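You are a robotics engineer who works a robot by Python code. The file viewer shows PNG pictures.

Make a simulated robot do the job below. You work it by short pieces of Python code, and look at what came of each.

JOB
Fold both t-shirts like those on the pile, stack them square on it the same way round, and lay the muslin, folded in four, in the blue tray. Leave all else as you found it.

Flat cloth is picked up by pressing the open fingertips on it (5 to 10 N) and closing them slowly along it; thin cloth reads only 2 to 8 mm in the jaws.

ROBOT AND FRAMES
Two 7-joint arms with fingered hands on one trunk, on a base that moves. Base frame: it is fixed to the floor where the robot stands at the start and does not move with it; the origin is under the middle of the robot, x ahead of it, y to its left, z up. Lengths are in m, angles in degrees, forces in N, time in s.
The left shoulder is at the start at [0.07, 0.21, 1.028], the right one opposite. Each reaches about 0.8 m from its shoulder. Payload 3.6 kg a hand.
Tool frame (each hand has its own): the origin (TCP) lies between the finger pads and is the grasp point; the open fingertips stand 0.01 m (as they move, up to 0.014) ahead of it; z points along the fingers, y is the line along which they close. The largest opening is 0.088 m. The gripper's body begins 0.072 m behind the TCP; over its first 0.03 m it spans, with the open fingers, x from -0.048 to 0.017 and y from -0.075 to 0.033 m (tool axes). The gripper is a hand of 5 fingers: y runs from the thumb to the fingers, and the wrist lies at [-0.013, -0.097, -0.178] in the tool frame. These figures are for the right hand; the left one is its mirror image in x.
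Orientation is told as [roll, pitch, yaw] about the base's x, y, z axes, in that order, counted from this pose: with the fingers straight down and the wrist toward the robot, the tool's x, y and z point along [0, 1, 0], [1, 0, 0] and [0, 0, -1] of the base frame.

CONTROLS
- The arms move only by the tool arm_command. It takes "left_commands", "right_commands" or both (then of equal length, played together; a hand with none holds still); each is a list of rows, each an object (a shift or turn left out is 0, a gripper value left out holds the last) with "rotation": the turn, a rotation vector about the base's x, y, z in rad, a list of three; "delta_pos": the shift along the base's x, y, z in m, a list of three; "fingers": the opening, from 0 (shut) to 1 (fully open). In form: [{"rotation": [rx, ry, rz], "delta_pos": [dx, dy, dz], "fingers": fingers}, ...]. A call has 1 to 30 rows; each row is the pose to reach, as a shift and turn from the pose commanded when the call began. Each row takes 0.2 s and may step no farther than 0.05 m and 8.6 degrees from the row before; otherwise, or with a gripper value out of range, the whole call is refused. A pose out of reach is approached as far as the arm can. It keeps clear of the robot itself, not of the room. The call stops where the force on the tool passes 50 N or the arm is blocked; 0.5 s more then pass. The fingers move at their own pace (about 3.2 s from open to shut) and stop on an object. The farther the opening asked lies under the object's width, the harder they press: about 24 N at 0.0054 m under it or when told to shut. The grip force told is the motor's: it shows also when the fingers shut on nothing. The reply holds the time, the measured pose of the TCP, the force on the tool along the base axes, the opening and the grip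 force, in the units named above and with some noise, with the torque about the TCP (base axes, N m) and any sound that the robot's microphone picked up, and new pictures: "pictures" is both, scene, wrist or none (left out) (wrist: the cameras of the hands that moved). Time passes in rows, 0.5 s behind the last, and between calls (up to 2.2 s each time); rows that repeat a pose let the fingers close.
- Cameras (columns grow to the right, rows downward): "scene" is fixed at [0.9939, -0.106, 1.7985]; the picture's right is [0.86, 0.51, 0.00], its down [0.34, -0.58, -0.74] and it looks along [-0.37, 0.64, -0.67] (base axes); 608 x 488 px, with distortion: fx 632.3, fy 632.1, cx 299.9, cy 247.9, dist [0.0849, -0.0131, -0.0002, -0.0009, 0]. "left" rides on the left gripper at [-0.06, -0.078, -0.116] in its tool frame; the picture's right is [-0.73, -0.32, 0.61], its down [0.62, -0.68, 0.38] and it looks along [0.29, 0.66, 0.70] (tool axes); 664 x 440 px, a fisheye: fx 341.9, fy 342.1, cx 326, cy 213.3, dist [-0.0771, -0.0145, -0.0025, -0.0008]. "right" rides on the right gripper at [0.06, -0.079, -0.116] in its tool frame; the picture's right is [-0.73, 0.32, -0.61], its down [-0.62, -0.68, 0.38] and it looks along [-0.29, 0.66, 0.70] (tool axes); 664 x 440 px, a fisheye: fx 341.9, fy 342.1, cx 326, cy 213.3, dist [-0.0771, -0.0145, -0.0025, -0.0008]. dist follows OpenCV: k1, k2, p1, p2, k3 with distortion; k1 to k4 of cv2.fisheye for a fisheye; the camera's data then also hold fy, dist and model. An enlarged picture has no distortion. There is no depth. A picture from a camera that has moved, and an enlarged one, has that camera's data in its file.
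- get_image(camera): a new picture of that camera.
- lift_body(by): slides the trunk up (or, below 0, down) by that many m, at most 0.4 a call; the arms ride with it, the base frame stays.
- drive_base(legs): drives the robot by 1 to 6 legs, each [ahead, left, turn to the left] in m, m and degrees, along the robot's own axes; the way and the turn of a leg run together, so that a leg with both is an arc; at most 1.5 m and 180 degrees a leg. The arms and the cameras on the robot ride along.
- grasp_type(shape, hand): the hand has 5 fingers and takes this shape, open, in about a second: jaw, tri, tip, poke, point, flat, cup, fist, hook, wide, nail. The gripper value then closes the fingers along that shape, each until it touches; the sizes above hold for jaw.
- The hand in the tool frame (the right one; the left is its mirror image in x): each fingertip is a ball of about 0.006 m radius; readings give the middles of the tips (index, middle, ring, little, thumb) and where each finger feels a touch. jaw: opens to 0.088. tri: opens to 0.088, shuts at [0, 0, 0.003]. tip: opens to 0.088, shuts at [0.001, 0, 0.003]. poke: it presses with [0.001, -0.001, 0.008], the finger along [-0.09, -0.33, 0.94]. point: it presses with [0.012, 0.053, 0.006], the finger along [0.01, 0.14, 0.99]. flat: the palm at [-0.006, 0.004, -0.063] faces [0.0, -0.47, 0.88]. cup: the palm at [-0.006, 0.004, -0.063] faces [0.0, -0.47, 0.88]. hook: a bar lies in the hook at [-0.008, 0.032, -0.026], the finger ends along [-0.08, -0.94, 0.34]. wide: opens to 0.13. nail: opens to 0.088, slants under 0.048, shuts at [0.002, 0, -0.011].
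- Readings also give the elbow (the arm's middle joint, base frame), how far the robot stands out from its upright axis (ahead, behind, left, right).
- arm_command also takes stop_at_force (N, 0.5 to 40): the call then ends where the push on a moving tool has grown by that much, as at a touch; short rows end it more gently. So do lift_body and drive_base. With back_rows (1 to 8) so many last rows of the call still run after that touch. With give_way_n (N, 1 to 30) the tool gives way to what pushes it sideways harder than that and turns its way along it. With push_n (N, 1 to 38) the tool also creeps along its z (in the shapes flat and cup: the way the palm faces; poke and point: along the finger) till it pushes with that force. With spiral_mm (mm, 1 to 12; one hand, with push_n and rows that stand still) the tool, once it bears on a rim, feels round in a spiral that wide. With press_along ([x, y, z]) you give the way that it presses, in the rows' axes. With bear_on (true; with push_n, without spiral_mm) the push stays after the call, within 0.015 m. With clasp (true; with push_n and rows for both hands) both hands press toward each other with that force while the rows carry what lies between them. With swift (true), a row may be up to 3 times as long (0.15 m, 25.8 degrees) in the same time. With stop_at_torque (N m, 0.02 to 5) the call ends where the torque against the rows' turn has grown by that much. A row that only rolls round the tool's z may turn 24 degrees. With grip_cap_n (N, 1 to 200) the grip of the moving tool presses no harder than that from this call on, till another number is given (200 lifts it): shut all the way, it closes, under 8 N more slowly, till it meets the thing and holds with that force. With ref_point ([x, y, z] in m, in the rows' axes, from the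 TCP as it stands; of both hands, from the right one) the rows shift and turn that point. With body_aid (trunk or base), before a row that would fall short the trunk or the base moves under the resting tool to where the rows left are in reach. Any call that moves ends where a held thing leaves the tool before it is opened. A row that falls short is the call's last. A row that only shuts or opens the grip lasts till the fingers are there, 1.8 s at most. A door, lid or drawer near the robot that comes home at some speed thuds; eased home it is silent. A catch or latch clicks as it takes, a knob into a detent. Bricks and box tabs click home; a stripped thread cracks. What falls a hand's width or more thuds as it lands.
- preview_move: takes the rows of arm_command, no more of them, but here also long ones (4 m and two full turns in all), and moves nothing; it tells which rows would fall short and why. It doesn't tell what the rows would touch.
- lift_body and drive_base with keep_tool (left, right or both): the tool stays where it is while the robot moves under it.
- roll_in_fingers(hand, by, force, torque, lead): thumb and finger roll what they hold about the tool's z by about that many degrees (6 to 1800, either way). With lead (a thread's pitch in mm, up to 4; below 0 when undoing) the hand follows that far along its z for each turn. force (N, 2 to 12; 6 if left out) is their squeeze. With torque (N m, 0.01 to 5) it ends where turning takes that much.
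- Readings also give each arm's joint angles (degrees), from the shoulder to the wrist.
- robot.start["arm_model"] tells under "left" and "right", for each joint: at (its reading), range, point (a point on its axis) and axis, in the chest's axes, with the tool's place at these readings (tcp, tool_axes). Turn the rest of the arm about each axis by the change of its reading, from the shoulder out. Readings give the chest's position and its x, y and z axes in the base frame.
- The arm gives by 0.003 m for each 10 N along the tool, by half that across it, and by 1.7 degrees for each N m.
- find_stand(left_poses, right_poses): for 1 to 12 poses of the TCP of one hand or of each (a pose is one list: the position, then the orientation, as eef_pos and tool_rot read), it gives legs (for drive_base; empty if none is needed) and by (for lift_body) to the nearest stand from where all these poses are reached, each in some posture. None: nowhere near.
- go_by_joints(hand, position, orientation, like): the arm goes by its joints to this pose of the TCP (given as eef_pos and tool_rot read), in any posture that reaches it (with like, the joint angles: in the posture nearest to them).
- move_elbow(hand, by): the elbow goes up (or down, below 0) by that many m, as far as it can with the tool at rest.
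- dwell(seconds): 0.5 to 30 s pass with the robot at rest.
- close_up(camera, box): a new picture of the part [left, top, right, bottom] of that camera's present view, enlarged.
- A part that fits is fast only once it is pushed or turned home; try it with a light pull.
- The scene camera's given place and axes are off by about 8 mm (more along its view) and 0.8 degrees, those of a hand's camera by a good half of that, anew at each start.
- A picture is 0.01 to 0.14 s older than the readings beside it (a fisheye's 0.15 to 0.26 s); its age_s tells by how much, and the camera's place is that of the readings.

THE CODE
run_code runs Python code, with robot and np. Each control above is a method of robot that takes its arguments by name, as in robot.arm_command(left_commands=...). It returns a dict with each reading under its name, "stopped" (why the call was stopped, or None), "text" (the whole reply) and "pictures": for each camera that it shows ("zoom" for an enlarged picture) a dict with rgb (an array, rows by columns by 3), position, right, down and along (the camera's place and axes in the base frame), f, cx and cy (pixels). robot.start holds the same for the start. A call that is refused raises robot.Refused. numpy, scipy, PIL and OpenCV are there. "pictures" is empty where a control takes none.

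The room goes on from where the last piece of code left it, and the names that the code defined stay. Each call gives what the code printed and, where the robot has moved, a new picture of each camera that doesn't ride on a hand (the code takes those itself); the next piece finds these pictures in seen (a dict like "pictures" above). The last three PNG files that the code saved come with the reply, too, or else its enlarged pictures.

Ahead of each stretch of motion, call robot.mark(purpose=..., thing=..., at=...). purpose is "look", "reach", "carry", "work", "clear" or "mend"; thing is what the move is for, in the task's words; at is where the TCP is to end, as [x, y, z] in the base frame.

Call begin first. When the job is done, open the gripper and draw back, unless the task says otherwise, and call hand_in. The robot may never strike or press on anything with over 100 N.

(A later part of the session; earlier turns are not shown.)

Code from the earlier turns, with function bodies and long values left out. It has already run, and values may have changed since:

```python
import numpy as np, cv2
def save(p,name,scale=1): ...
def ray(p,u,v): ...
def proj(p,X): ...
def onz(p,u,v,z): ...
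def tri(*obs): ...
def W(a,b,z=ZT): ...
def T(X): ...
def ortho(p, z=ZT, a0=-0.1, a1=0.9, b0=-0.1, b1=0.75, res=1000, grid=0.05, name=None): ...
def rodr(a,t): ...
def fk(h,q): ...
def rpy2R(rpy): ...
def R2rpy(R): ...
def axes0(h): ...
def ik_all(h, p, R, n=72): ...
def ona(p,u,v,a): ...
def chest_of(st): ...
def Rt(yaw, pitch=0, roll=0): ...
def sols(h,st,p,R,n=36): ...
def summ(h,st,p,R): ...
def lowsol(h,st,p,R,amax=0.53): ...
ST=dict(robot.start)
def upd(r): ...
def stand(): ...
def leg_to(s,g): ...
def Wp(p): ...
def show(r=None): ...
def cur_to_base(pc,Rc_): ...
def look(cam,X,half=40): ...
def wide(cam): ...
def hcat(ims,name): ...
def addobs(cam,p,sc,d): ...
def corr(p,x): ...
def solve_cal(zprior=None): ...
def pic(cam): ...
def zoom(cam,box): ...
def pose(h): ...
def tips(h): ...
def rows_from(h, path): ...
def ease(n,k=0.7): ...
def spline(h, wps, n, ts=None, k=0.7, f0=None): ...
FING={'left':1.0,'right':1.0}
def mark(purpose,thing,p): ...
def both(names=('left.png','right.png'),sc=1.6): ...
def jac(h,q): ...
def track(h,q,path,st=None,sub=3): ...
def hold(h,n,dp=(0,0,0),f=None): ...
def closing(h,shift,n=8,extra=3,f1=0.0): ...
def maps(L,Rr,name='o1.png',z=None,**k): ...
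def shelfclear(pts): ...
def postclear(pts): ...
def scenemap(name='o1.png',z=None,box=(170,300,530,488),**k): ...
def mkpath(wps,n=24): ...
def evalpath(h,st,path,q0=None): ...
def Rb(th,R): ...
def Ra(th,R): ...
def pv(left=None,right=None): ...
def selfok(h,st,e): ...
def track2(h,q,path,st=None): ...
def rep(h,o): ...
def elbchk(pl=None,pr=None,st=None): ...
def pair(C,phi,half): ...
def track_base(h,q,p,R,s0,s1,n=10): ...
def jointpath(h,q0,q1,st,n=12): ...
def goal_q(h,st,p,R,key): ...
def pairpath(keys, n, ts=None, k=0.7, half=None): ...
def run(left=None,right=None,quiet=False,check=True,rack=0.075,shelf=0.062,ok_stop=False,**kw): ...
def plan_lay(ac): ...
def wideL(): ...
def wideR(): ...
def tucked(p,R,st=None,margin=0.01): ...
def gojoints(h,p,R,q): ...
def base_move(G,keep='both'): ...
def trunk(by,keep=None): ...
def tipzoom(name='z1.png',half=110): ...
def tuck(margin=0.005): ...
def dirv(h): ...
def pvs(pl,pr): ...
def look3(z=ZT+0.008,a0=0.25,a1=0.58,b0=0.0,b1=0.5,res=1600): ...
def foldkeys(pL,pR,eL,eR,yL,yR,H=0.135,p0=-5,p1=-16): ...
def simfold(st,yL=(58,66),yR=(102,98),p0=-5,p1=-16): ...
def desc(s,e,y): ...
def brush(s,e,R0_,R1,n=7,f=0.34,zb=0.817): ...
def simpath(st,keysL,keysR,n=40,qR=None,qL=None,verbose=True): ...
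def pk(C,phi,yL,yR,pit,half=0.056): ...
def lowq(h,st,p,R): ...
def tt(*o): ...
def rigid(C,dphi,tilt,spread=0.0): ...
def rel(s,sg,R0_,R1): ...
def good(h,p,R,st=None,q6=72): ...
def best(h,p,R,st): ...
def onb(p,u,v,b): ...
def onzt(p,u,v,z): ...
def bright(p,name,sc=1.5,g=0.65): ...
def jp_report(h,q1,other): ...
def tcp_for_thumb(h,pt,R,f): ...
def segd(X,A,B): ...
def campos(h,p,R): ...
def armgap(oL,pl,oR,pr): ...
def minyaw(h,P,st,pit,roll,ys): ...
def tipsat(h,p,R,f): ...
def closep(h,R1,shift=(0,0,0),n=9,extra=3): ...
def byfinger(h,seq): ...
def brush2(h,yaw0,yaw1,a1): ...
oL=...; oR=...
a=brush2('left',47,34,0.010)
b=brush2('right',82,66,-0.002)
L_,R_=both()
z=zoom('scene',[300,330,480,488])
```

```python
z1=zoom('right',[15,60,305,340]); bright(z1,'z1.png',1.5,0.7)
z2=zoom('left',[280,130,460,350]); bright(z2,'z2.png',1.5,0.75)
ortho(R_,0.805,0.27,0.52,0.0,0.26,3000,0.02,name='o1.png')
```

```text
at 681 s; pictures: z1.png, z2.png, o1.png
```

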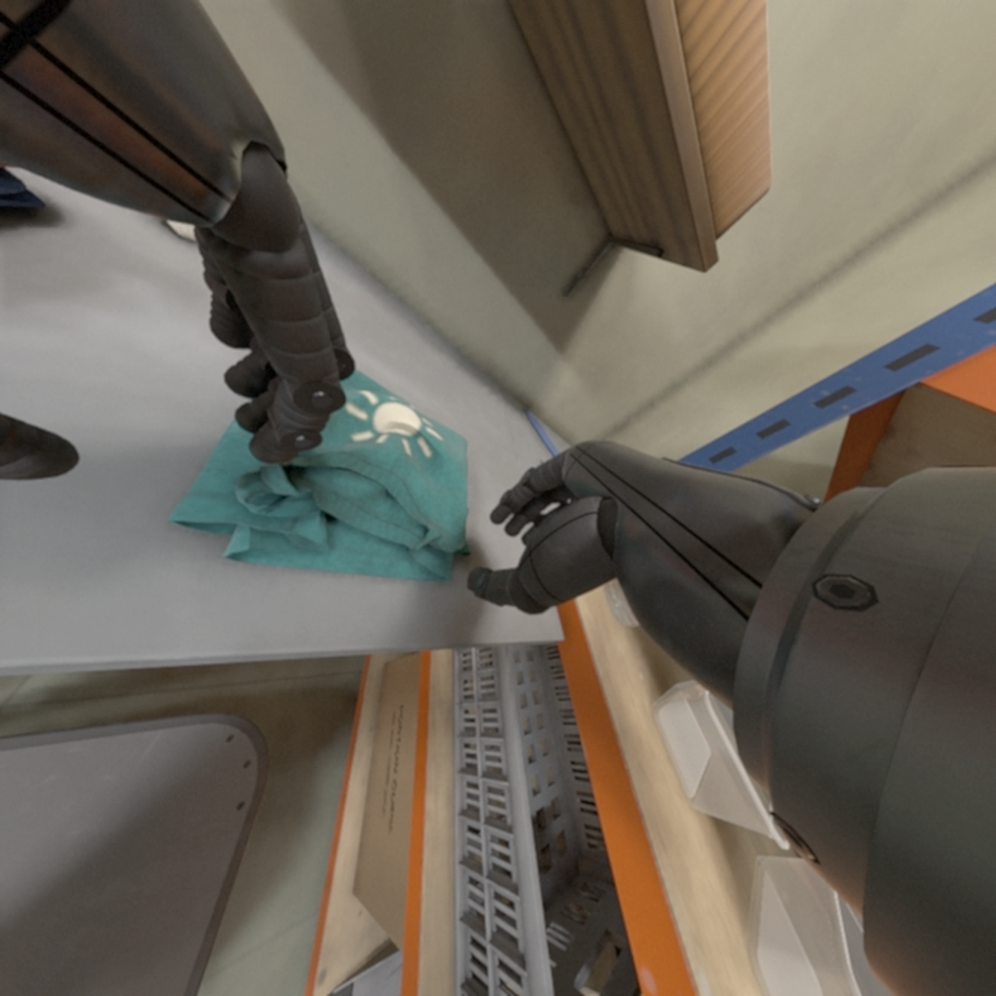

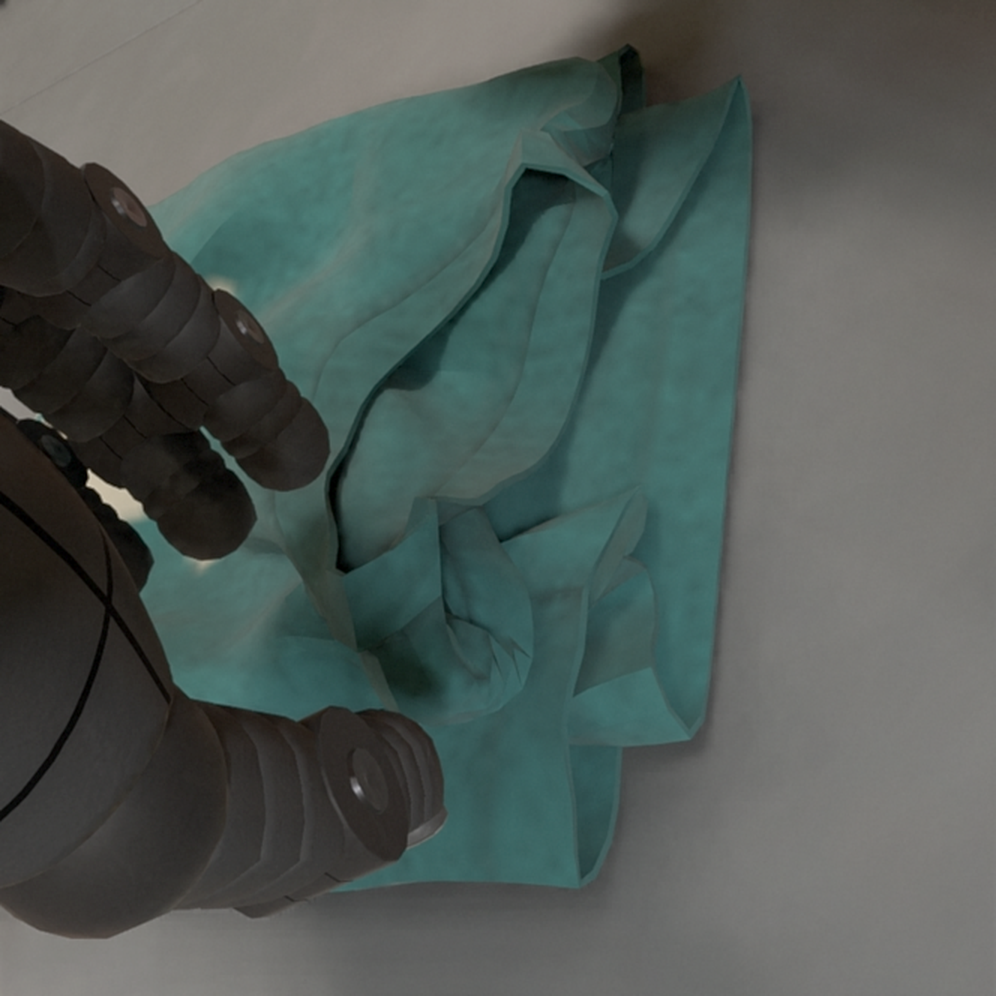

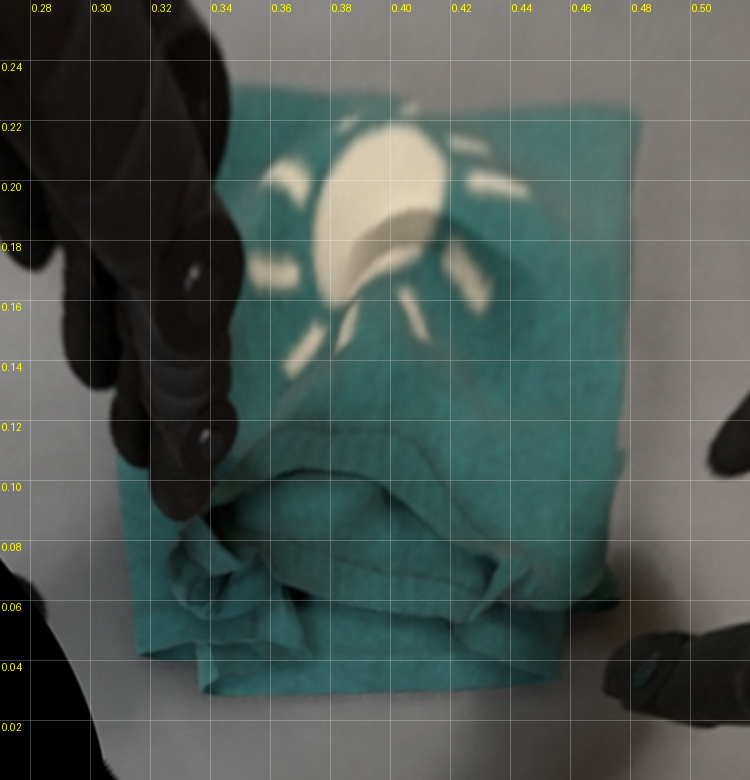

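```python
z1=zoom('right',[30,150,150,290]); bright(z1,'z1.png',1.5,0.65)
z3=zoom('left',[320,240,420,340]); bright(z3,'z3.png',1.5,0.65)
```

```text
at 681 s; pictures: z1.png, z3.png
```

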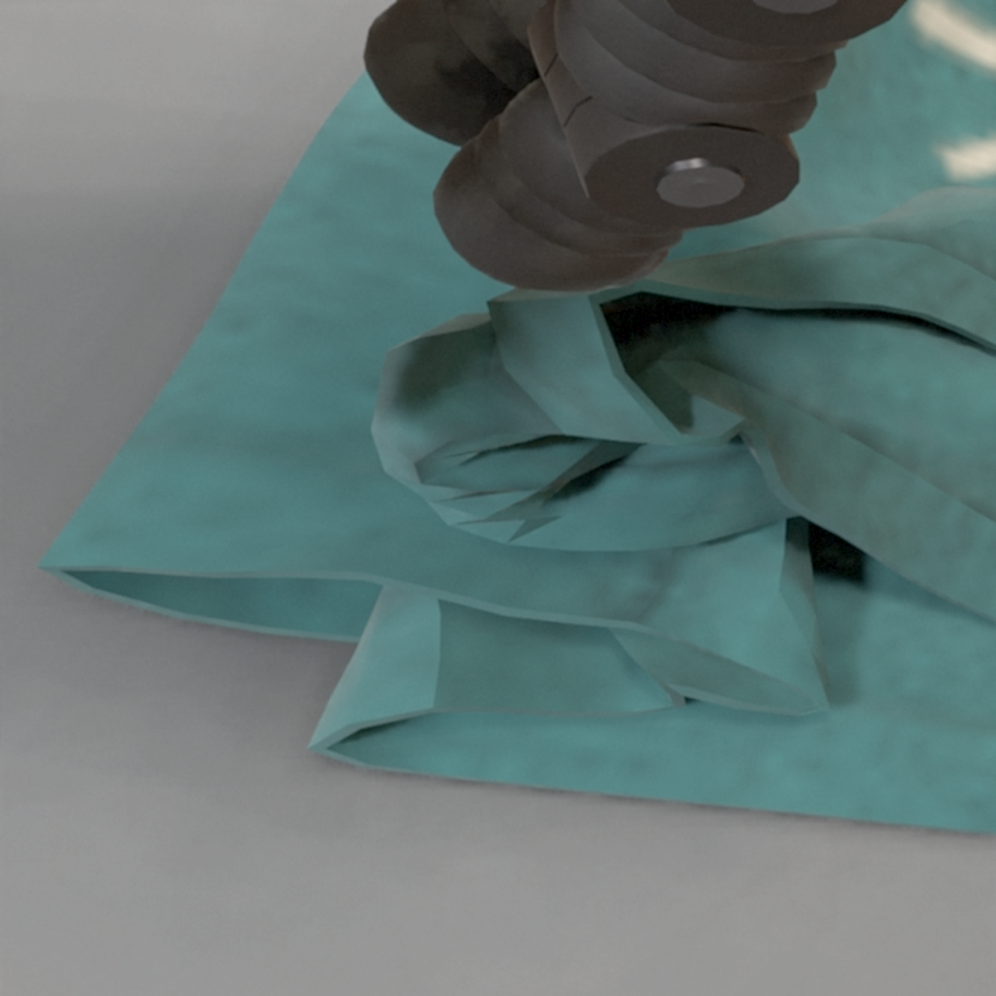

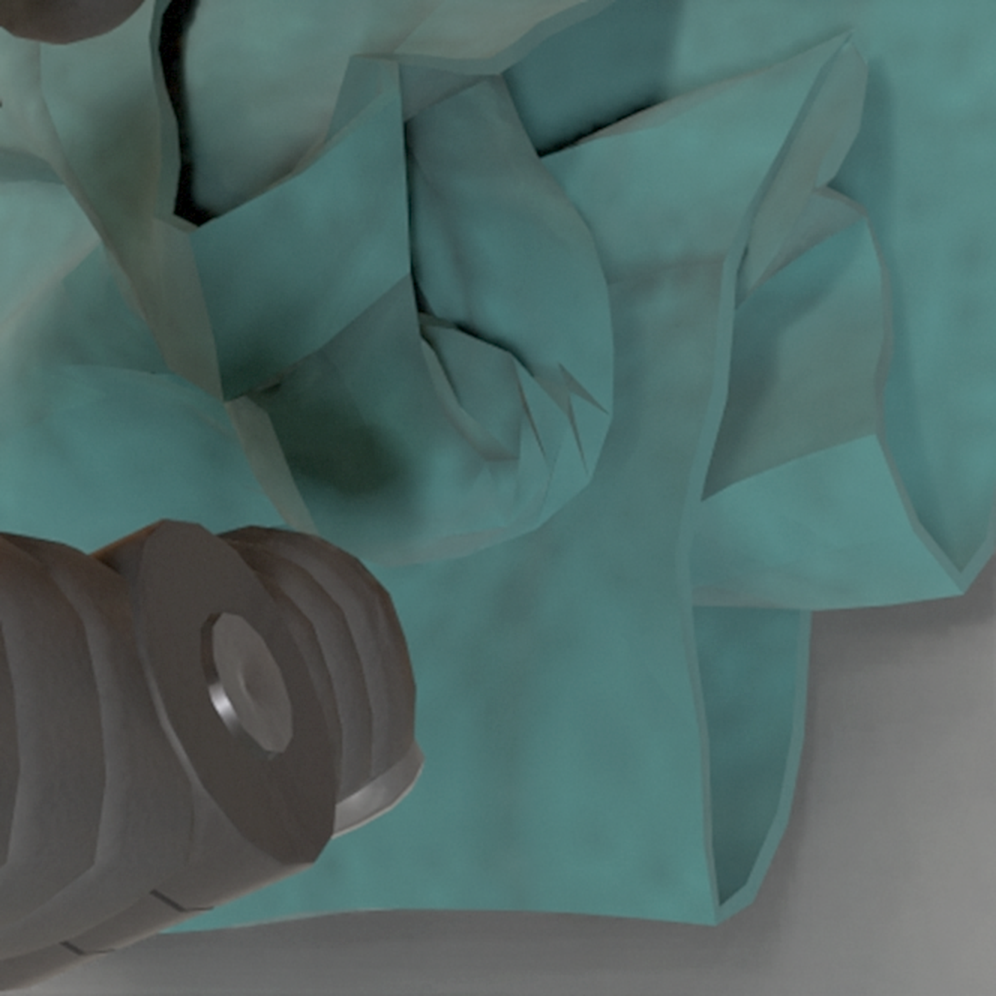

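```python
st=stand()
print(robot.start['arm_model']['left'] if False else [j['range'] for j in robot.start['arm_model']['left']['joints']] if isinstance(robot.start['arm_model']['left'],dict) and 'joints' in robot.start['arm_model']['left'] else robot.start['arm_model']['left'])
def yawrange(h,p,st,pit=0,roll=0,ys=range(-60,200,10)):
    ok=[]
    for y in ys:
        so=[x for x in sols(h,st,np.array(p,float),Rt(y,pit,roll),60) if abs(x[1][5])<79 and x[3]>2 and selfok(h,st,x[2]) and x[1][5]<0 and x[1][3]>25]
        if h=='right':
            c,Rc=chest_of(st); so=[x for x in so if postclear(c+fk(h,x[1])[2]@Rc.T)>0.09]
        if so: ok.append(y)
    return ok
for tz in (1.28,1.34,1.39):
    s=st[:3]+(tz,)
    for p in ((0.396,0.13,0.80),(0.36,0.2,0.80),(0.32,0.18,0.80)):
        l=yawrange('left',p,s); r_=yawrange('right',p,s)
        print(tz,p,'L',l[:1],l[-1:],len(l),'R',r_[:1],r_[-1:],len(r_))
```

```text
{'at': [-58.3, 71.35, 85.03, 126.63, 85.35, -80.92, 18.21], 'range': [[-66.0, 170.0], [-23.0, 147.0], [-147.0, 147.0], [2.0, 144.0], [-164.0, 164.0], [-81.0, 81.0], [-172.0, 172.0]], 'point': [[0.0683, 0.1405, 0.0005], [0.0683, 0.2085, 0.0006], [0.0433, 0.2957, -0.0147], [0.0096, 0.5085, -0.0382], [0.0965, 0.5072, 0.0063], [0.2634, 0.4457, 0.0935], [0.2966, 0.4458, 0.0496]], 'axis': [[0.0, -1.0, -0.0018], [0.527, 0.0015, -0.8499], [0.2717, -0.9478, 0.1668], [0.4552, -0.0261, -0.89], [-0.8426, 0.3104, -0.4401], [-0.2499, -0.9492, -0.191], [-0.6041, -0.0013, 0.7969]], 'slides': [False, False, False, False, False, False, False], 'tcp': [0.3607, 0.4335, -0.0841], 'tool_axes': [[0.001, 1.0, 0.0024], [1.0, -0.001, 0.0028], [0.0028, 0.0024, -1.0]]}
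1.28 (0.396, 0.13, 0.8) L [-60] [90] 16 R [-60] [170] 18
1.28 (0.36, 0.2, 0.8) L [-40] [120] 17 R [-60] [180] 19
1.28 (0.32, 0.18, 0.8) L [-60] [130] 20 R [-60] [190] 19
1.34 (0.396, 0.13, 0.8) L [-30] [80] 12 R [-60] [170] 18
1.34 (0.36, 0.2, 0.8) L [-20] [100] 13 R [0] [190] 20
1.34 (0.32, 0.18, 0.8) L [-40] [120] 17 R [10] [190] 19
1.39 (0.396, 0.13, 0.8) L [-10] [60] 8 R [-60] [190] 20
1.39 (0.36, 0.2, 0.8) L [10] [80] 8 R [-10] [190] 21
1.39 (0.32, 0.18, 0.8) L [-10] [100] 12 R [-10] [190] 21
at 681 s; pictures: none, as the robot has not moved
```

```python
st=stand()
C0=np.array([0.396,0.135,0.79]); C1=np.array([0.32,0.178,0.79])
def spin(C0,C1,y0,y1,n,pit=0,bulge=(0,0.03,0)):
    t=ease(n,0.4); return [(C0*(1-s)+C1*s+np.array(bulge)*np.sin(np.pi*s),Rt(y0+(y1-y0)*s,pit),None) for s in t]
PK=np.array([0.505,-0.02,0.85]); RK=Rt(62,-14)
b=spline('right',[(PK,RK,None)],14)
oR=track2('right',ST['right_joint angles'],b); rep('right',oR)
for y0 in (-45,-55,-60):
    a=spline('left',[(np.array([0.35,0.09,0.872]),Rt(-5,-6),None),(C0+np.array([0,0,0.05]),Rt(y0,0),None)],14)
    oL=track2('left',ST['left_joint angles'],a); rep('left',oL); print('  gap',armgap(oL,a,oR,b))
    d=mkpath([(C0+np.array([0,0,0.05]),Rt(y0,0)),(C0,Rt(y0,0))],4); o2=track2('left',oL[-1][0],d); rep('left',o2)
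    s=spin(C0,C1,y0,y0+180,30); o3=track2('left',o2[-1][0],s); rep('left',o3); print('  gap',armgap(o3,s,[oR[-1]]*30,[b[-1]]*30))
    print([np.round(x[1][3],2).tolist() for x in o3[::5]]); print([np.round(x[0]).astype(int).tolist() for x in o3[::5]])
```

```text
right shelf 0.407 rack 0.082 q6 -57 q4 135..135 flags [] end [-58  18 -10 135 -49 -47  73] [ 0.54 -0.41  1.1 ]
  left shelf 0.143 rack 0.262 q6 -53 q4 60..121 flags [] end [  84  -19 -147   60   -2   39   68] [0.16 0.12 1.23]
  gap [0.153 0.101 0.127 0.09 ]
  left shelf 0.143 rack 0.262 q6 39 q4 47..60 flags [] end [  72  -20 -147   47   -8   43   68] [0.16 0.1  1.17]
  left shelf 0.167 rack 0.238 q6 -80 q4 49..82 flags [] end [  69  -19 -135   66   62  -80  152] [0.16 0.1  1.16]
  gap [0.176 0.183 0.202 0.183]
[[0.15, 0.11, 1.18], [0.12, 0.12, 1.19], [0.1, 0.13, 1.2], [0.08, 0.13, 1.18], [0.09, 0.11, 1.15], [0.13, 0.1, 1.15]]
[[73, -18, -146, 49, -7, 40, 70], [77, -12, -145, 63, 0, 18, 81], [78, -6, -142, 76, 10, -10, 92], [74, -4, -136, 82, 20, -41, 105], [67, -5, -128, 80, 29, -66, 120], [66, -12, -128, 72, 44, -79, 139]]
  left shelf 0.137 rack 0.253 q6 -53 q4 54..121 flags [] end [  82  -21 -147   54   -6   49   64] [0.17 0.11 1.22]
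  gap [0.153 0.101 0.126 0.09 ]
  left shelf 0.137 rack 0.253 q6 49 q4 37..54 flags [(3, 'J26')] end [  63  -17 -127   37  -39   57   71] [0.15 0.09 1.14]
  left shelf 0.167 rack 0.255 q6 -79 q4 40..83 flags [] end [  68  -15 -132   71   52  -79  146] [0.14 0.1  1.16]
  gap [0.178 0.18  0.202 0.184]
[[0.15, 0.09, 1.14], [0.1, 0.12, 1.16], [0.1, 0.13, 1.2], [0.11, 0.13, 1.21], [0.12, 0.12, 1.19], [0.13, 0.11, 1.17]]
[[64, -15, -126, 40, -39, 54, 74], [69, -7, -129, 57, -37, 31, 95], [78, -7, -144, 72, -27, -1, 123], [80, -9, -147, 82, 13, -30, 116], [76, -11, -141, 83, 31, -55, 127], [71, -13, -135, 77, 44, -72, 138]]
  left shelf 0.135 rack 0.248 q6 -65 q4 50..121 flags [(7, 'J32')] end [  65  -11 -108   50  119  -65 -100] [0.13 0.1  1.15]
  gap [0.153 0.101 0.126 0.09 ]
  left shelf 0.135 rack 0.248 q6 -67 q4 31..50 flags [(3, 'X')] end [  57  -18 -108   31  119  -67 -111] [0.16 0.07 1.12]
  left shelf 0.168 rack 0.254 q6 -80 q4 35..84 flags [(0, 'X'), (25, 'J54')] end [  67  -13 -130   74   47  -80  143] [0.13 0.1  1.15]
  gap [0.178 0.18  0.202 0.185]
[[0.15, 0.08, 1.12], [0.09, 0.1, 1.12], [0.07, 0.13, 1.17], [0.01, 0.08, 1.09], [0.02, 0.04, 1.05], [0.08, 0.09, 1.11]]
[[57, -15, -108, 35, 119, -64, -106], [60, -3, -110, 53, 117, -44, -81], [72, -1, -131, 70, 107, -11, -28], [53, 11, -102, 81, 25, -38, 48], [41, 9, -91, 83, 5, -65, 77], [58, -2, -116, 79, 25, -79, 121]]
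at 681 s; pictures: none, as the robot has not moved
```

```python
def Rs_(y,k,pit=0): return Rt(y,pit,k*np.sin(np.radians(y-45)))
def spin(C0,C1,y0,y1,n,k,bulge=(0,0.025,0),e=0.4):
    t=ease(n,e); return [(C0*(1-s)+C1*s+np.array(bulge)*np.sin(np.pi*s),Rs_(y0+(y1-y0)*s,k),None) for s in t]
for k in (-12,12):
  for y0 in (-40,-50):
    a=spline('left',[(np.array([0.35,0.09,0.872]),Rs_(-5,k,-6),None),(C0+np.array([0,0,0.05]),Rs_(y0,k),None)],14)
    print(k,y0); oL=track2('left',ST['left_joint angles'],a); rep('left',oL)
    d=mkpath([(C0+np.array([0,0,0.05]),Rs_(y0,k)),(C0,Rs_(y0,k))],4); o2=track2('left',oL[-1][0],d); rep('left',o2)
    s=spin(C0,C1,y0,y0+185,30,k); o3=track2('left',o2[-1][0],s); rep('left',o3)
for PK,RK in (((0.50,0.0,0.865),Rt(50,-12,5)),((0.52,0.03,0.865),Rt(55,-12)),((0.50,-0.03,0.83),Rt(50,-10)),((0.53,0.06,0.86),Rt(60,-14))):
    b=spline('right',[(np.array(PK),RK,None)],10); oR=track2('right',ST['right_joint angles'],b); print(PK); rep('right',oR)
```

```text
-12 -40
  left shelf 0.168 rack 0.281 q6 -54 q4 76..121 flags [] end [  88  -14 -147   76   15   19   48] [0.13 0.13 1.25]
  left shelf 0.168 rack 0.281 q6 19 q4 65..76 flags [] end [  77  -14 -147   65    6   21   52] [0.13 0.12 1.2 ]
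  left shelf 0.183 rack 0.249 q6 -80 q4 67..84 flags [] end [  69  -18 -136   70   58  -80  171] [0.16 0.1  1.16]
-12 -50
  left shelf 0.156 rack 0.276 q6 -54 q4 70..121 flags [] end [  87  -15 -147   70    6   28   49] [0.14 0.13 1.24]
  left shelf 0.156 rack 0.276 q6 28 q4 59..70 flags [] end [  76  -16 -146   59   -1   31   50] [0.14 0.12 1.19]
  left shelf 0.176 rack 0.265 q6 -80 q4 61..85 flags [] end [  68  -14 -134   75   48  -80  166] [0.14 0.1  1.16]
12 -40
  left shelf 0.131 rack 0.253 q6 -53 q4 46..121 flags [] end [  78  -22 -147   46   -6   54   82] [0.17 0.11 1.2 ]
  left shelf 0.131 rack 0.253 q6 54 q4 33..46 flags [(2, 'X'), (3, 'X')] end [  67  -22 -147   33  -11   57   80] [0.17 0.08 1.15]
  left shelf 0.162 rack 0.218 q6 -81 q4 28..83 flags [(0, 'X'), (23, 'X'), (24, 'X'), (25, 'X'), (26, 'X'), (27, 'X'), (28, 'X'), (29, 'X')] end [  70  -23 -140   54   83  -81  142] [0.18 0.09 1.17]
12 -50
  left shelf 0.127 rack 0.243 q6 -53 q4 35..121 flags [] end [  70  -21 -132   35  -30   67   82] [0.17 0.09 1.17]
  left shelf 0.127 rack 0.240 q6 67 q4 20..35 flags [(1, 'X'), (2, 'X'), (3, 'X')] end [ 53 -23 -95  20 -75  76  82] [0.19 0.05 1.12]
  left shelf 0.164 rack 0.219 q6 -81 q4 17..83 flags [(0, 'X'), (1, 'X'), (2, 'X'), (11, 'J41'), (25, 'X'), (26, 'X'), (27, 'X'), (28, 'X'), (29, 'X')] end [  69  -23 -138   55   75  -81  137] [0.18 0.09 1.16]
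(0.5, 0.0, 0.865)
  right shelf 0.407 rack 0.115 q6 -57 q4 135..138 flags [] end [-53  11 -10 138 -45 -55  72] [ 0.5  -0.4   1.08]
(0.52, 0.03, 0.865)
  right shelf 0.401 rack 0.102 q6 -60 q4 135..136 flags [] end [-46  16  -8 136 -37 -60  63] [ 0.53 -0.37  1.06]
(0.5, -0.03, 0.83)
  right shelf 0.408 rack 0.115 q6 -57 q4 132..135 flags [] end [-55  10 -11 132 -50 -54  74] [ 0.49 -0.4   1.09]
(0.53, 0.06, 0.86)
  right shelf 0.381 rack 0.085 q6 -57 q4 133..135 flags [] end [-42  20  -7 133 -33 -57  61] [ 0.55 -0.34  1.05]
at 681 s; pictures: none, as the robot has not moved
```

```python
K=-13; Y0=-52
a=spline('left',[(np.array([0.345,0.085,0.876]),Rs_(-3,K,-7),0.7),(C0+np.array([0,0,0.068]),Rs_(Y0,K),1.0)],15)
b=spline('right',[(np.array([0.50,-0.012,0.85]),Rt(50,-12,5),0.5)],8); b=b+[b[-1]]*7
oL=track2('left',ST['left_joint angles'],a); oR=track2('right',ST['right_joint angles'],b); rep('left',oL); rep('right',oR); print(armgap(oL,a,oR,b))
mark('reach','teal t-shirt',C0)
r=run(left=a,right=b)
r=upd(robot.grasp_type(shape='wide',hand='left')); FING['left']=1.0; show(r)
print(np.round(tips('left'),3))
L_,R_=both()
```

```text
left shelf 0.150 rack 0.277 q6 -54 q4 74..121 flags [] end [  90  -15 -146   74    8   28   47] [0.14 0.13 1.26]
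  right shelf 0.408 rack 0.115 q6 -57 q4 135..135 flags [] end [-55  11 -10 135 -48 -51  75] [ 0.5  -0.4   1.09]
[0.154 0.101 0.129 0.092]
stopped: None t 684.3
left [0.3968 0.1345 0.858 ] [ 12.7  -0.1 -52. ] F [-0.2  0.3 -1.4] w 0.0823 g 0.0 elb [0.14 0.13 1.26] q [  90  -16 -146   73    7   29   48]
right [ 0.5012 -0.0113  0.8493] [  4.7 -12.   50. ] F [ 0.6 -0.7  0.7] w 0.043 g 0.0 elb [ 0.51 -0.4   1.09] q [-55  13 -10 135 -48 -53  76]
stand [ 0.242 -0.232 88.3    1.283] out [0.48, 0.27, 0.28, 0.33]
stopped: None t 685.2
left [0.3967 0.1352 0.8582] [ 12.7  -0.1 -51.9] F [-0.5  0.1 -1.5] w 0.1258 g 0.2 elb [0.14 0.13 1.26] q [  90  -16 -146   73    7   29   48]
right [ 0.5013 -0.0113  0.8493] [  4.7 -12.   50. ] F [ 0.7 -0.8  0.8] w 0.043 g 0.1 elb [ 0.51 -0.4   1.09] q [-55  13 -10 135 -48 -53  76]
stand [ 0.242 -0.232 88.3    1.283] out [0.48, 0.27, 0.28, 0.33]
[[0.434 0.076 0.867]
 [0.445 0.084 0.871]
 [0.455 0.094 0.877]
 [0.46  0.104 0.896]
 [0.352 0.189 0.87 ]]
at 685 s; pictures: scene, left.png, right.png
```

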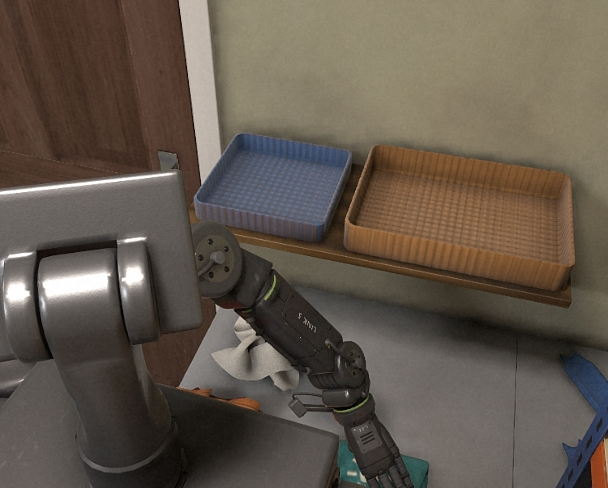

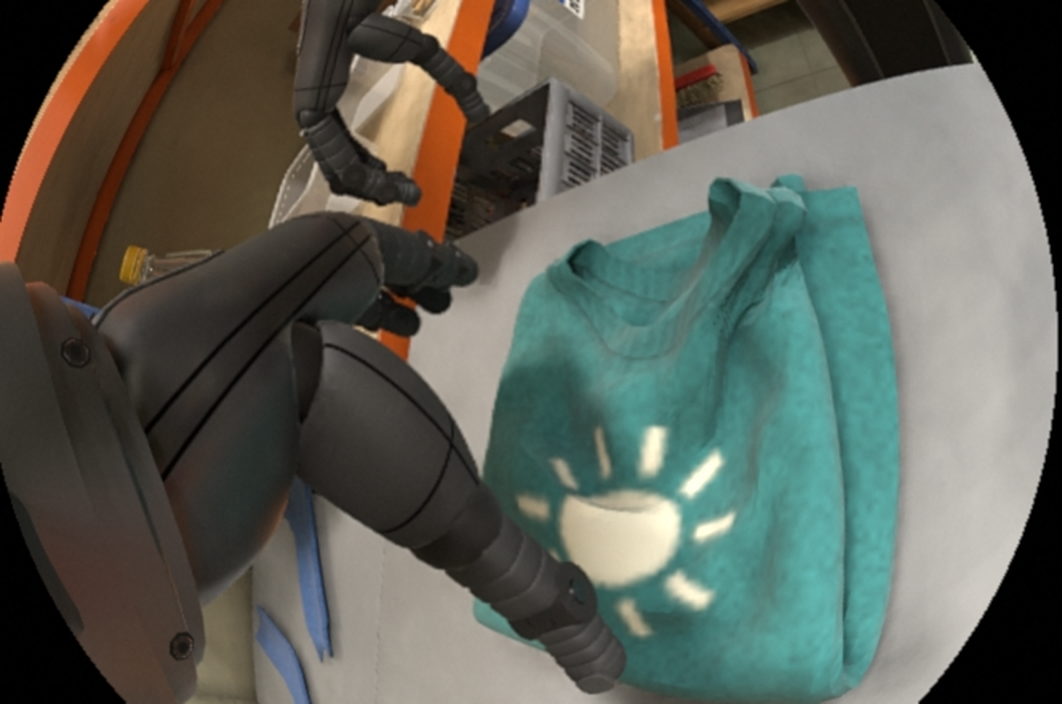

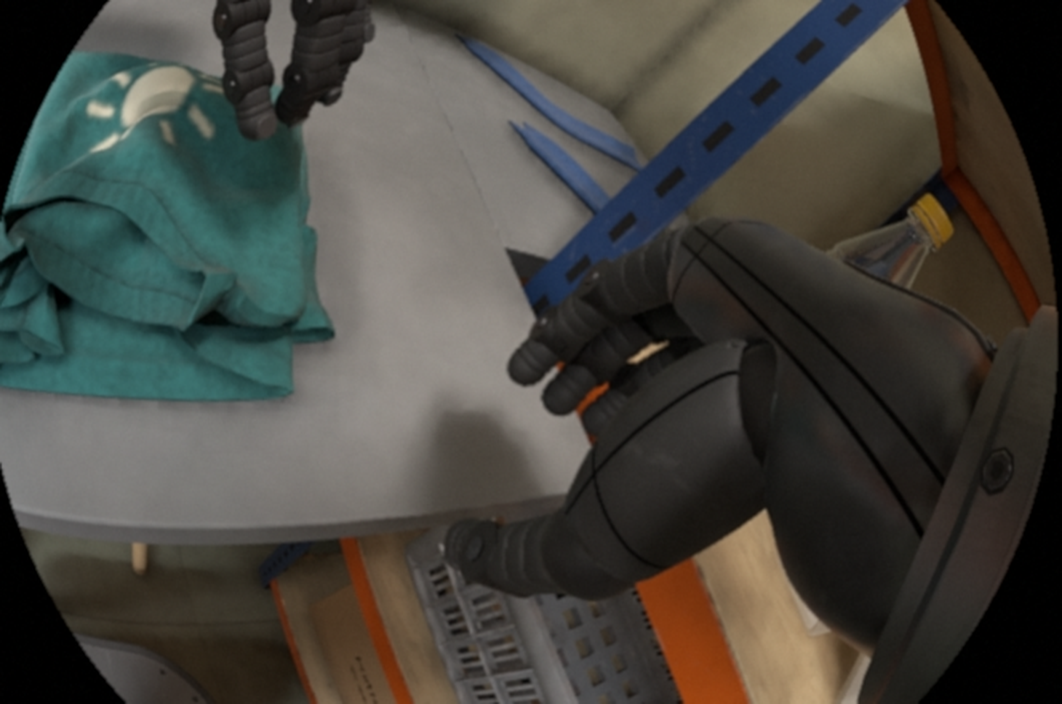

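```python
C0=np.array([0.398,0.139,0.793])
a=spline('left',[(C0,Rs_(Y0,K,-1.2),None)],7)
r=run(left=a,quiet=True)
r=run(left=hold('left',5,(0,0,-0.004)),push_n=5,press_along=[0,0,-1],check=False)
print(np.round(tips('left'),3)); print({k:v for k,v in r.items() if 'touch' in k})
L_,R_=both()
```

```text
stopped: None t 688.6
left [0.3978 0.1389 0.7818] [ 13.1  -1.1 -52. ] F [-1.   0.2  2.5] w 0.1295 g 0.1 elb [0.13 0.11 1.16] q [  71  -14 -140   53  -13   35   53]
right [ 0.5011 -0.0114  0.8494] [  4.7 -12.   50. ] F [ 0.4 -0.8  1.1] w 0.043 g 0.1 elb [ 0.51 -0.4   1.09] q [-55  13 -10 135 -48 -53  76]
stand [ 0.242 -0.232 88.3    1.283] out [0.49, 0.27, 0.27, 0.33]
[[0.435 0.079 0.794]
 [0.446 0.088 0.796]
 [0.457 0.096 0.802]
 [0.461 0.106 0.822]
 [0.352 0.193 0.794]]
{}
at 689 s; pictures: scene, left.png, right.png
```

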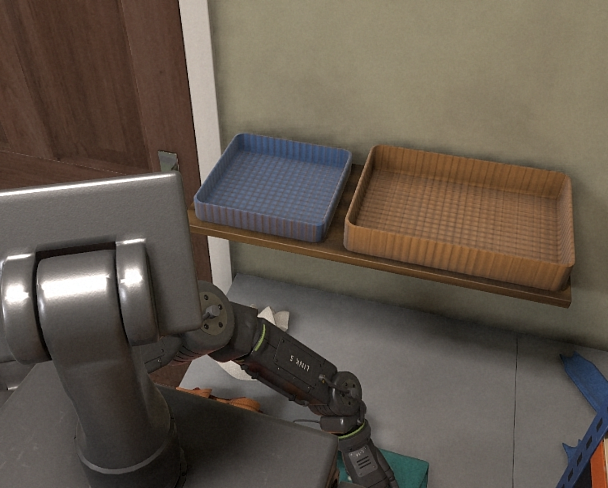

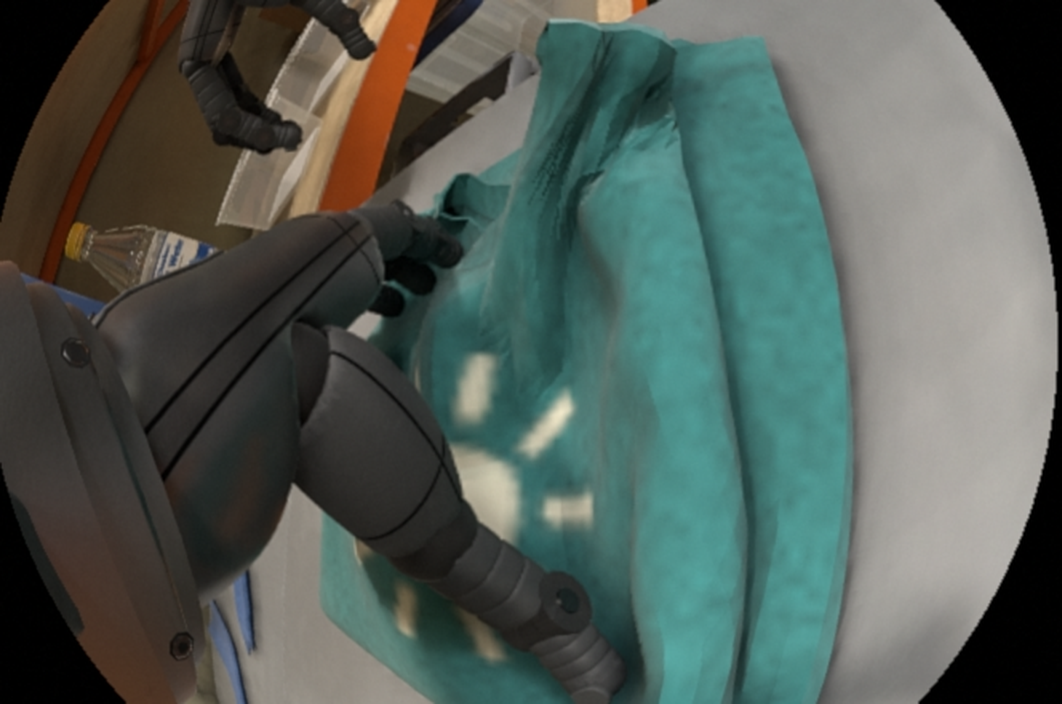

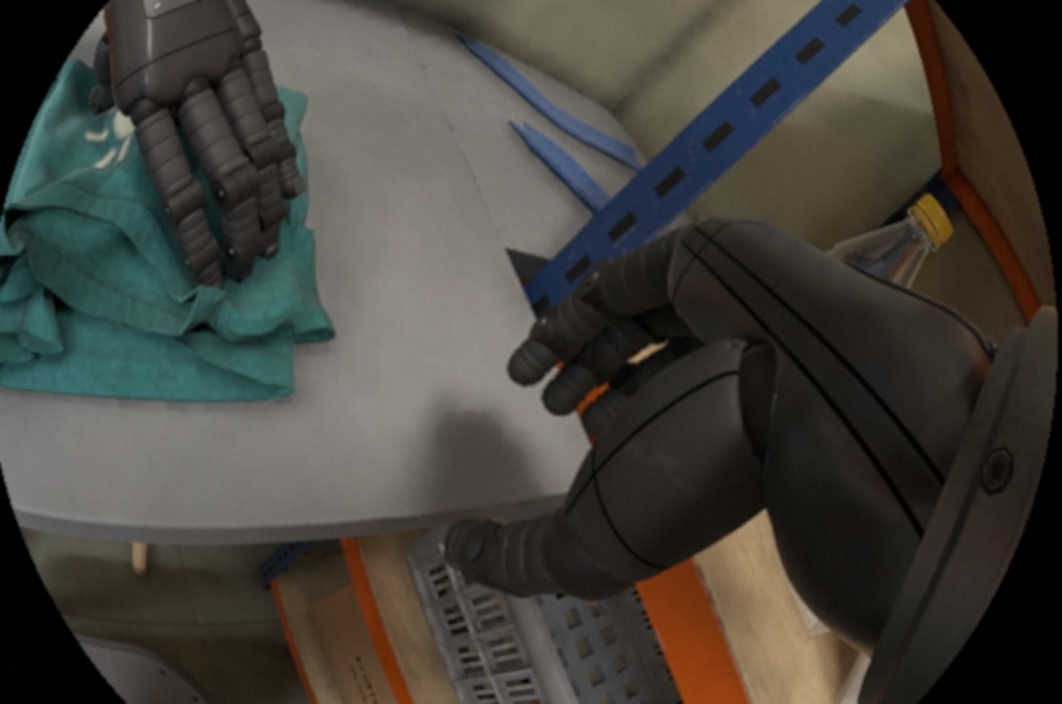

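```python
p,R=pose('left'); Cs=p.copy(); Cm=np.array([0.362,0.188,p[2]])
n=17; t=ease(n,0.45)
a=[(Cs+(Cm-Cs)*(s+0.25*s*(1-s)),Rs_(Y0+90*s,K,-1.1),None) for s in t]
o=track2('left',ST['left_joint angles'],a); rep('left',o)
mark('work','teal t-shirt',Cm)
r=run(left=a,push_n=5,press_along=[0,0,-1])
L_,R_=both()
z=zoom('scene',[280,330,460,488]); save(z,'z.png',1)
```

```text
left shelf 0.178 rack 0.281 q6 -31 q4 56..79 flags [] end [  71   -1 -132   79   16  -31   90] [0.07 0.12 1.16]
stopped: None t 693.5
left [0.3622 0.1877 0.7815] [ 1.5 -1.  37.5] F [-0.1 -0.1  6.1] w 0.1295 g 0.1 elb [0.07 0.12 1.16] q [  70   -1 -131   78   17  -31   87]
right [ 0.5009 -0.0117  0.8496] [  4.7 -12.1  50. ] F [ 0.5 -0.8  0.9] w 0.043 g 0.1 elb [ 0.51 -0.4   1.09] q [-55  13 -10 135 -48 -53  76]
stand [ 0.242 -0.232 88.3    1.283] out [0.5, 0.27, 0.28, 0.33]
at 694 s; pictures: scene, left.png, right.png, z.png
```

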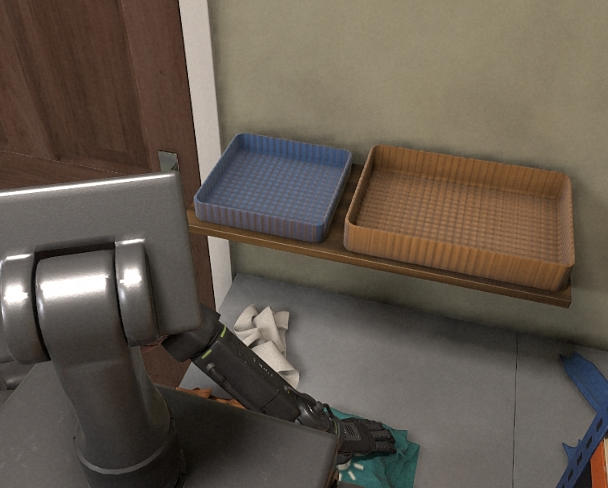

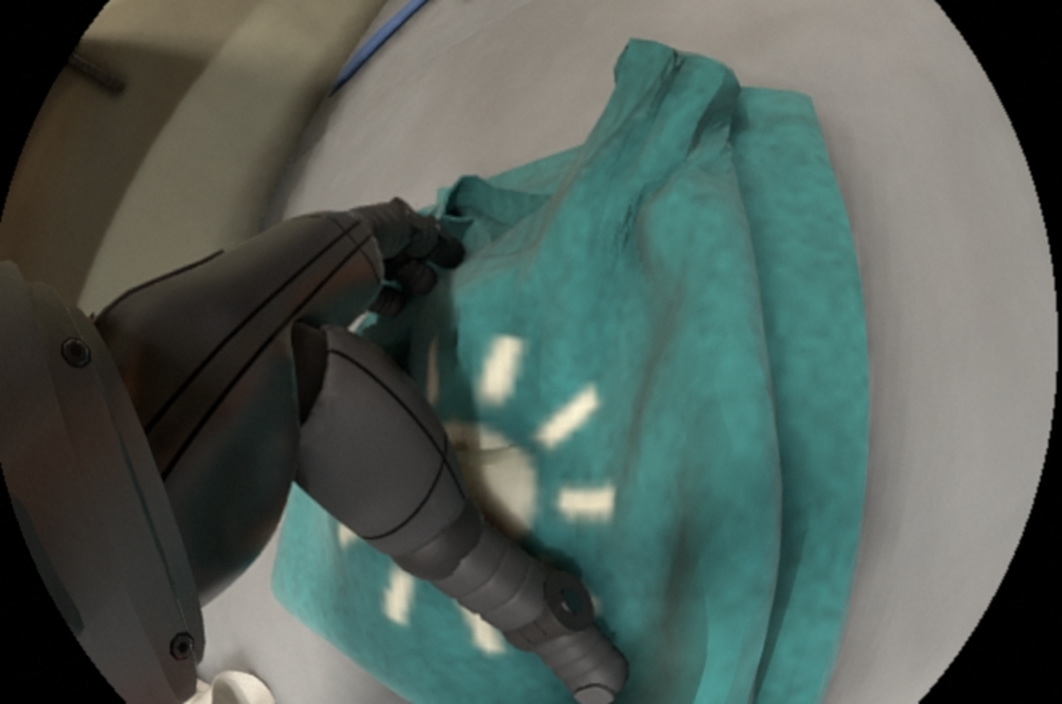

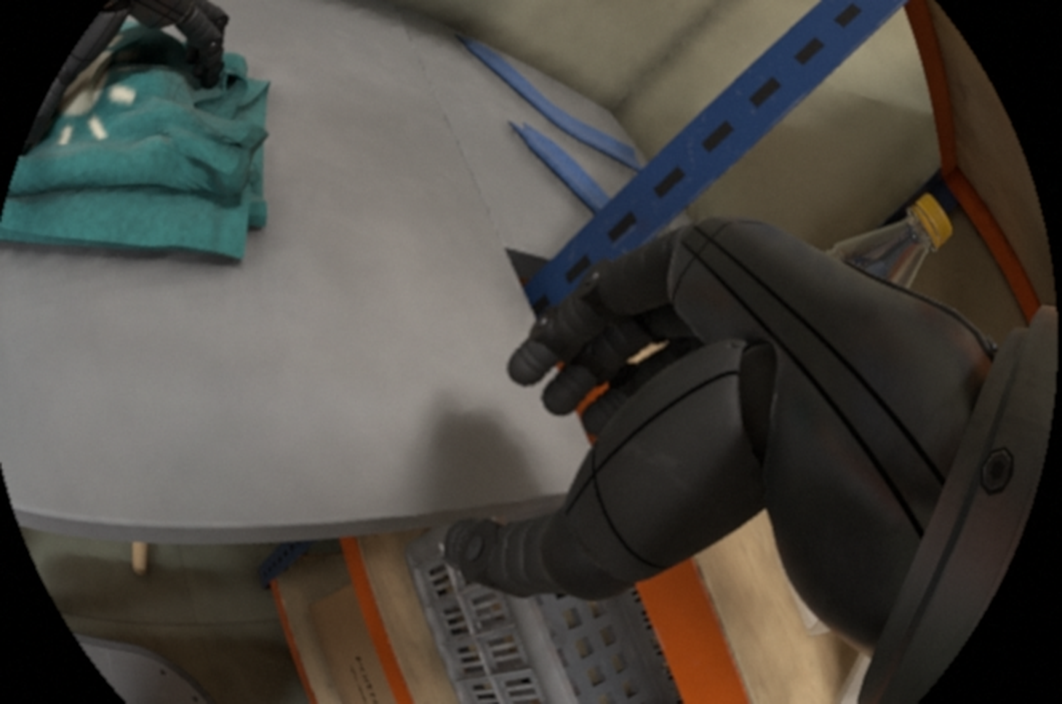

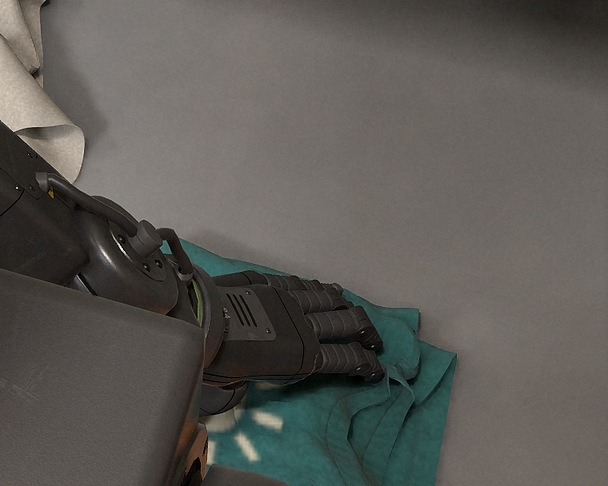

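```python
h1,h2=onzt(z,456,353,0.785),onzt(z,438,482,0.785); print('hem',h1,h2,np.degrees(np.arctan2(*(h1-h2)[1::-1])))
e=[onzt(L_,u/1.6,v/1.6,0.788) for u,v in((812,97),(860,280),(866,450),(822,700))]; print('side',e,np.degrees(np.arctan2(*(e[0]-e[-1])[1::-1])))
print('far corner',onzt(L_,272/1.6,590/1.6,0.795),onzt(z,418,308,0.795),onzt(z,185,240,0.795))
p,R=pose('left'); Cs=p.copy(); Ce=np.array([0.322,0.176,p[2]])
for K2 in (-13,-17,-20):
    n=17; t=ease(n,0.45)
    a=[(Cs+(Ce-Cs)*s,Rs_(38+90*s,K2,-1.1),None) for s in t]
    o=track2('left',ST['left_joint angles'],a); rep('left',o); print(pvs(a,None))
```

```text
hem [0.465 0.26  0.785] [0.466 0.179 0.785] 90.70731936854426
side [array([0.454, 0.1  , 0.788]), array([0.393, 0.096, 0.788]), array([0.355, 0.096, 0.788]), array([0.303, 0.095, 0.788])] 1.8965183032092896
far corner [0.28  0.301 0.795] [0.44  0.276 0.795] [0.3   0.284 0.795]
  left shelf 0.209 rack 0.277 q6 -80 q4 77..84 flags [] end [  66  -12 -133   77   40  -79  163] [0.13 0.1  1.14]
every row is in reach
  left shelf 0.209 rack 0.288 q6 -80 q4 79..84 flags [] end [  65  -11 -134   79   35  -79  167] [0.12 0.1  1.14]
every row is in reach
  left shelf 0.209 rack 0.297 q6 -80 q4 79..85 flags [] end [  65   -9 -133   80   31  -80  170] [0.11 0.1  1.14]
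every row is in reach
at 694 s; pictures: scene
```

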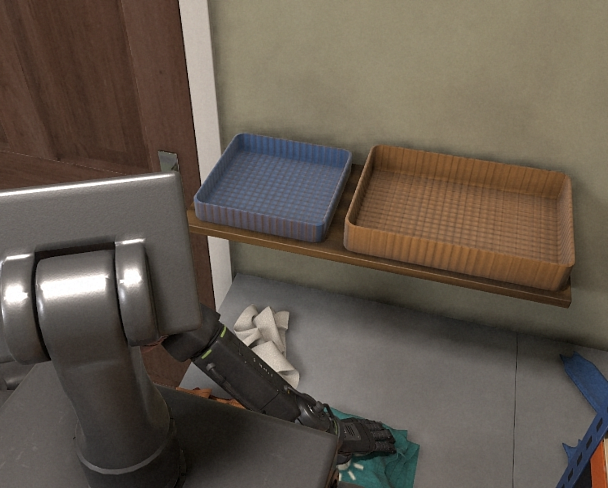

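```python
Ce=np.array([0.324,0.166,p[2]]); n=17; t=ease(n,0.45)
a=[(Cs+(Ce-Cs)*np.array([s**1.6,s,1]),Rs_(37.5+89.5*s,-15,-1.1),None) for s in t]
o=track2('left',ST['left_joint angles'],a); rep('left',o)
print(armgap(o,a,track2('right',ST['right_joint angles'],hold('right',n)),hold('right',n)))
mark('work','teal t-shirt',Ce)
r=run(left=a,push_n=5,press_along=[0,0,-1])
L_,R_=both()
z=zoom('scene',[240,330,420,488]); save(z,'z.png',1)
```

```text
left shelf 0.209 rack 0.284 q6 -80 q4 79..84 flags [] end [  66  -13 -135   79   38  -79  167] [0.13 0.1  1.15]
[0.166 0.124 0.182 0.156]
stopped: None t 697.9
left [0.3238 0.1663 0.7831] [-15.   -1.9 127.2] F [1.6 0.9 5. ] w 0.1295 g 0.0 elb [0.12 0.1  1.13] q [  64  -10 -131   79   34  -83  163]
right [ 0.5014 -0.0119  0.8495] [  4.8 -12.1  50. ] F [ 0.9 -1.2  0. ] w 0.043 g 0.2 elb [ 0.51 -0.4   1.09] q [-55  13 -10 135 -48 -53  76]
stand [ 0.242 -0.232 88.3    1.283] out [0.47, 0.27, 0.27, 0.33]
at 698 s; pictures: scene, left.png, right.png, z.png
```

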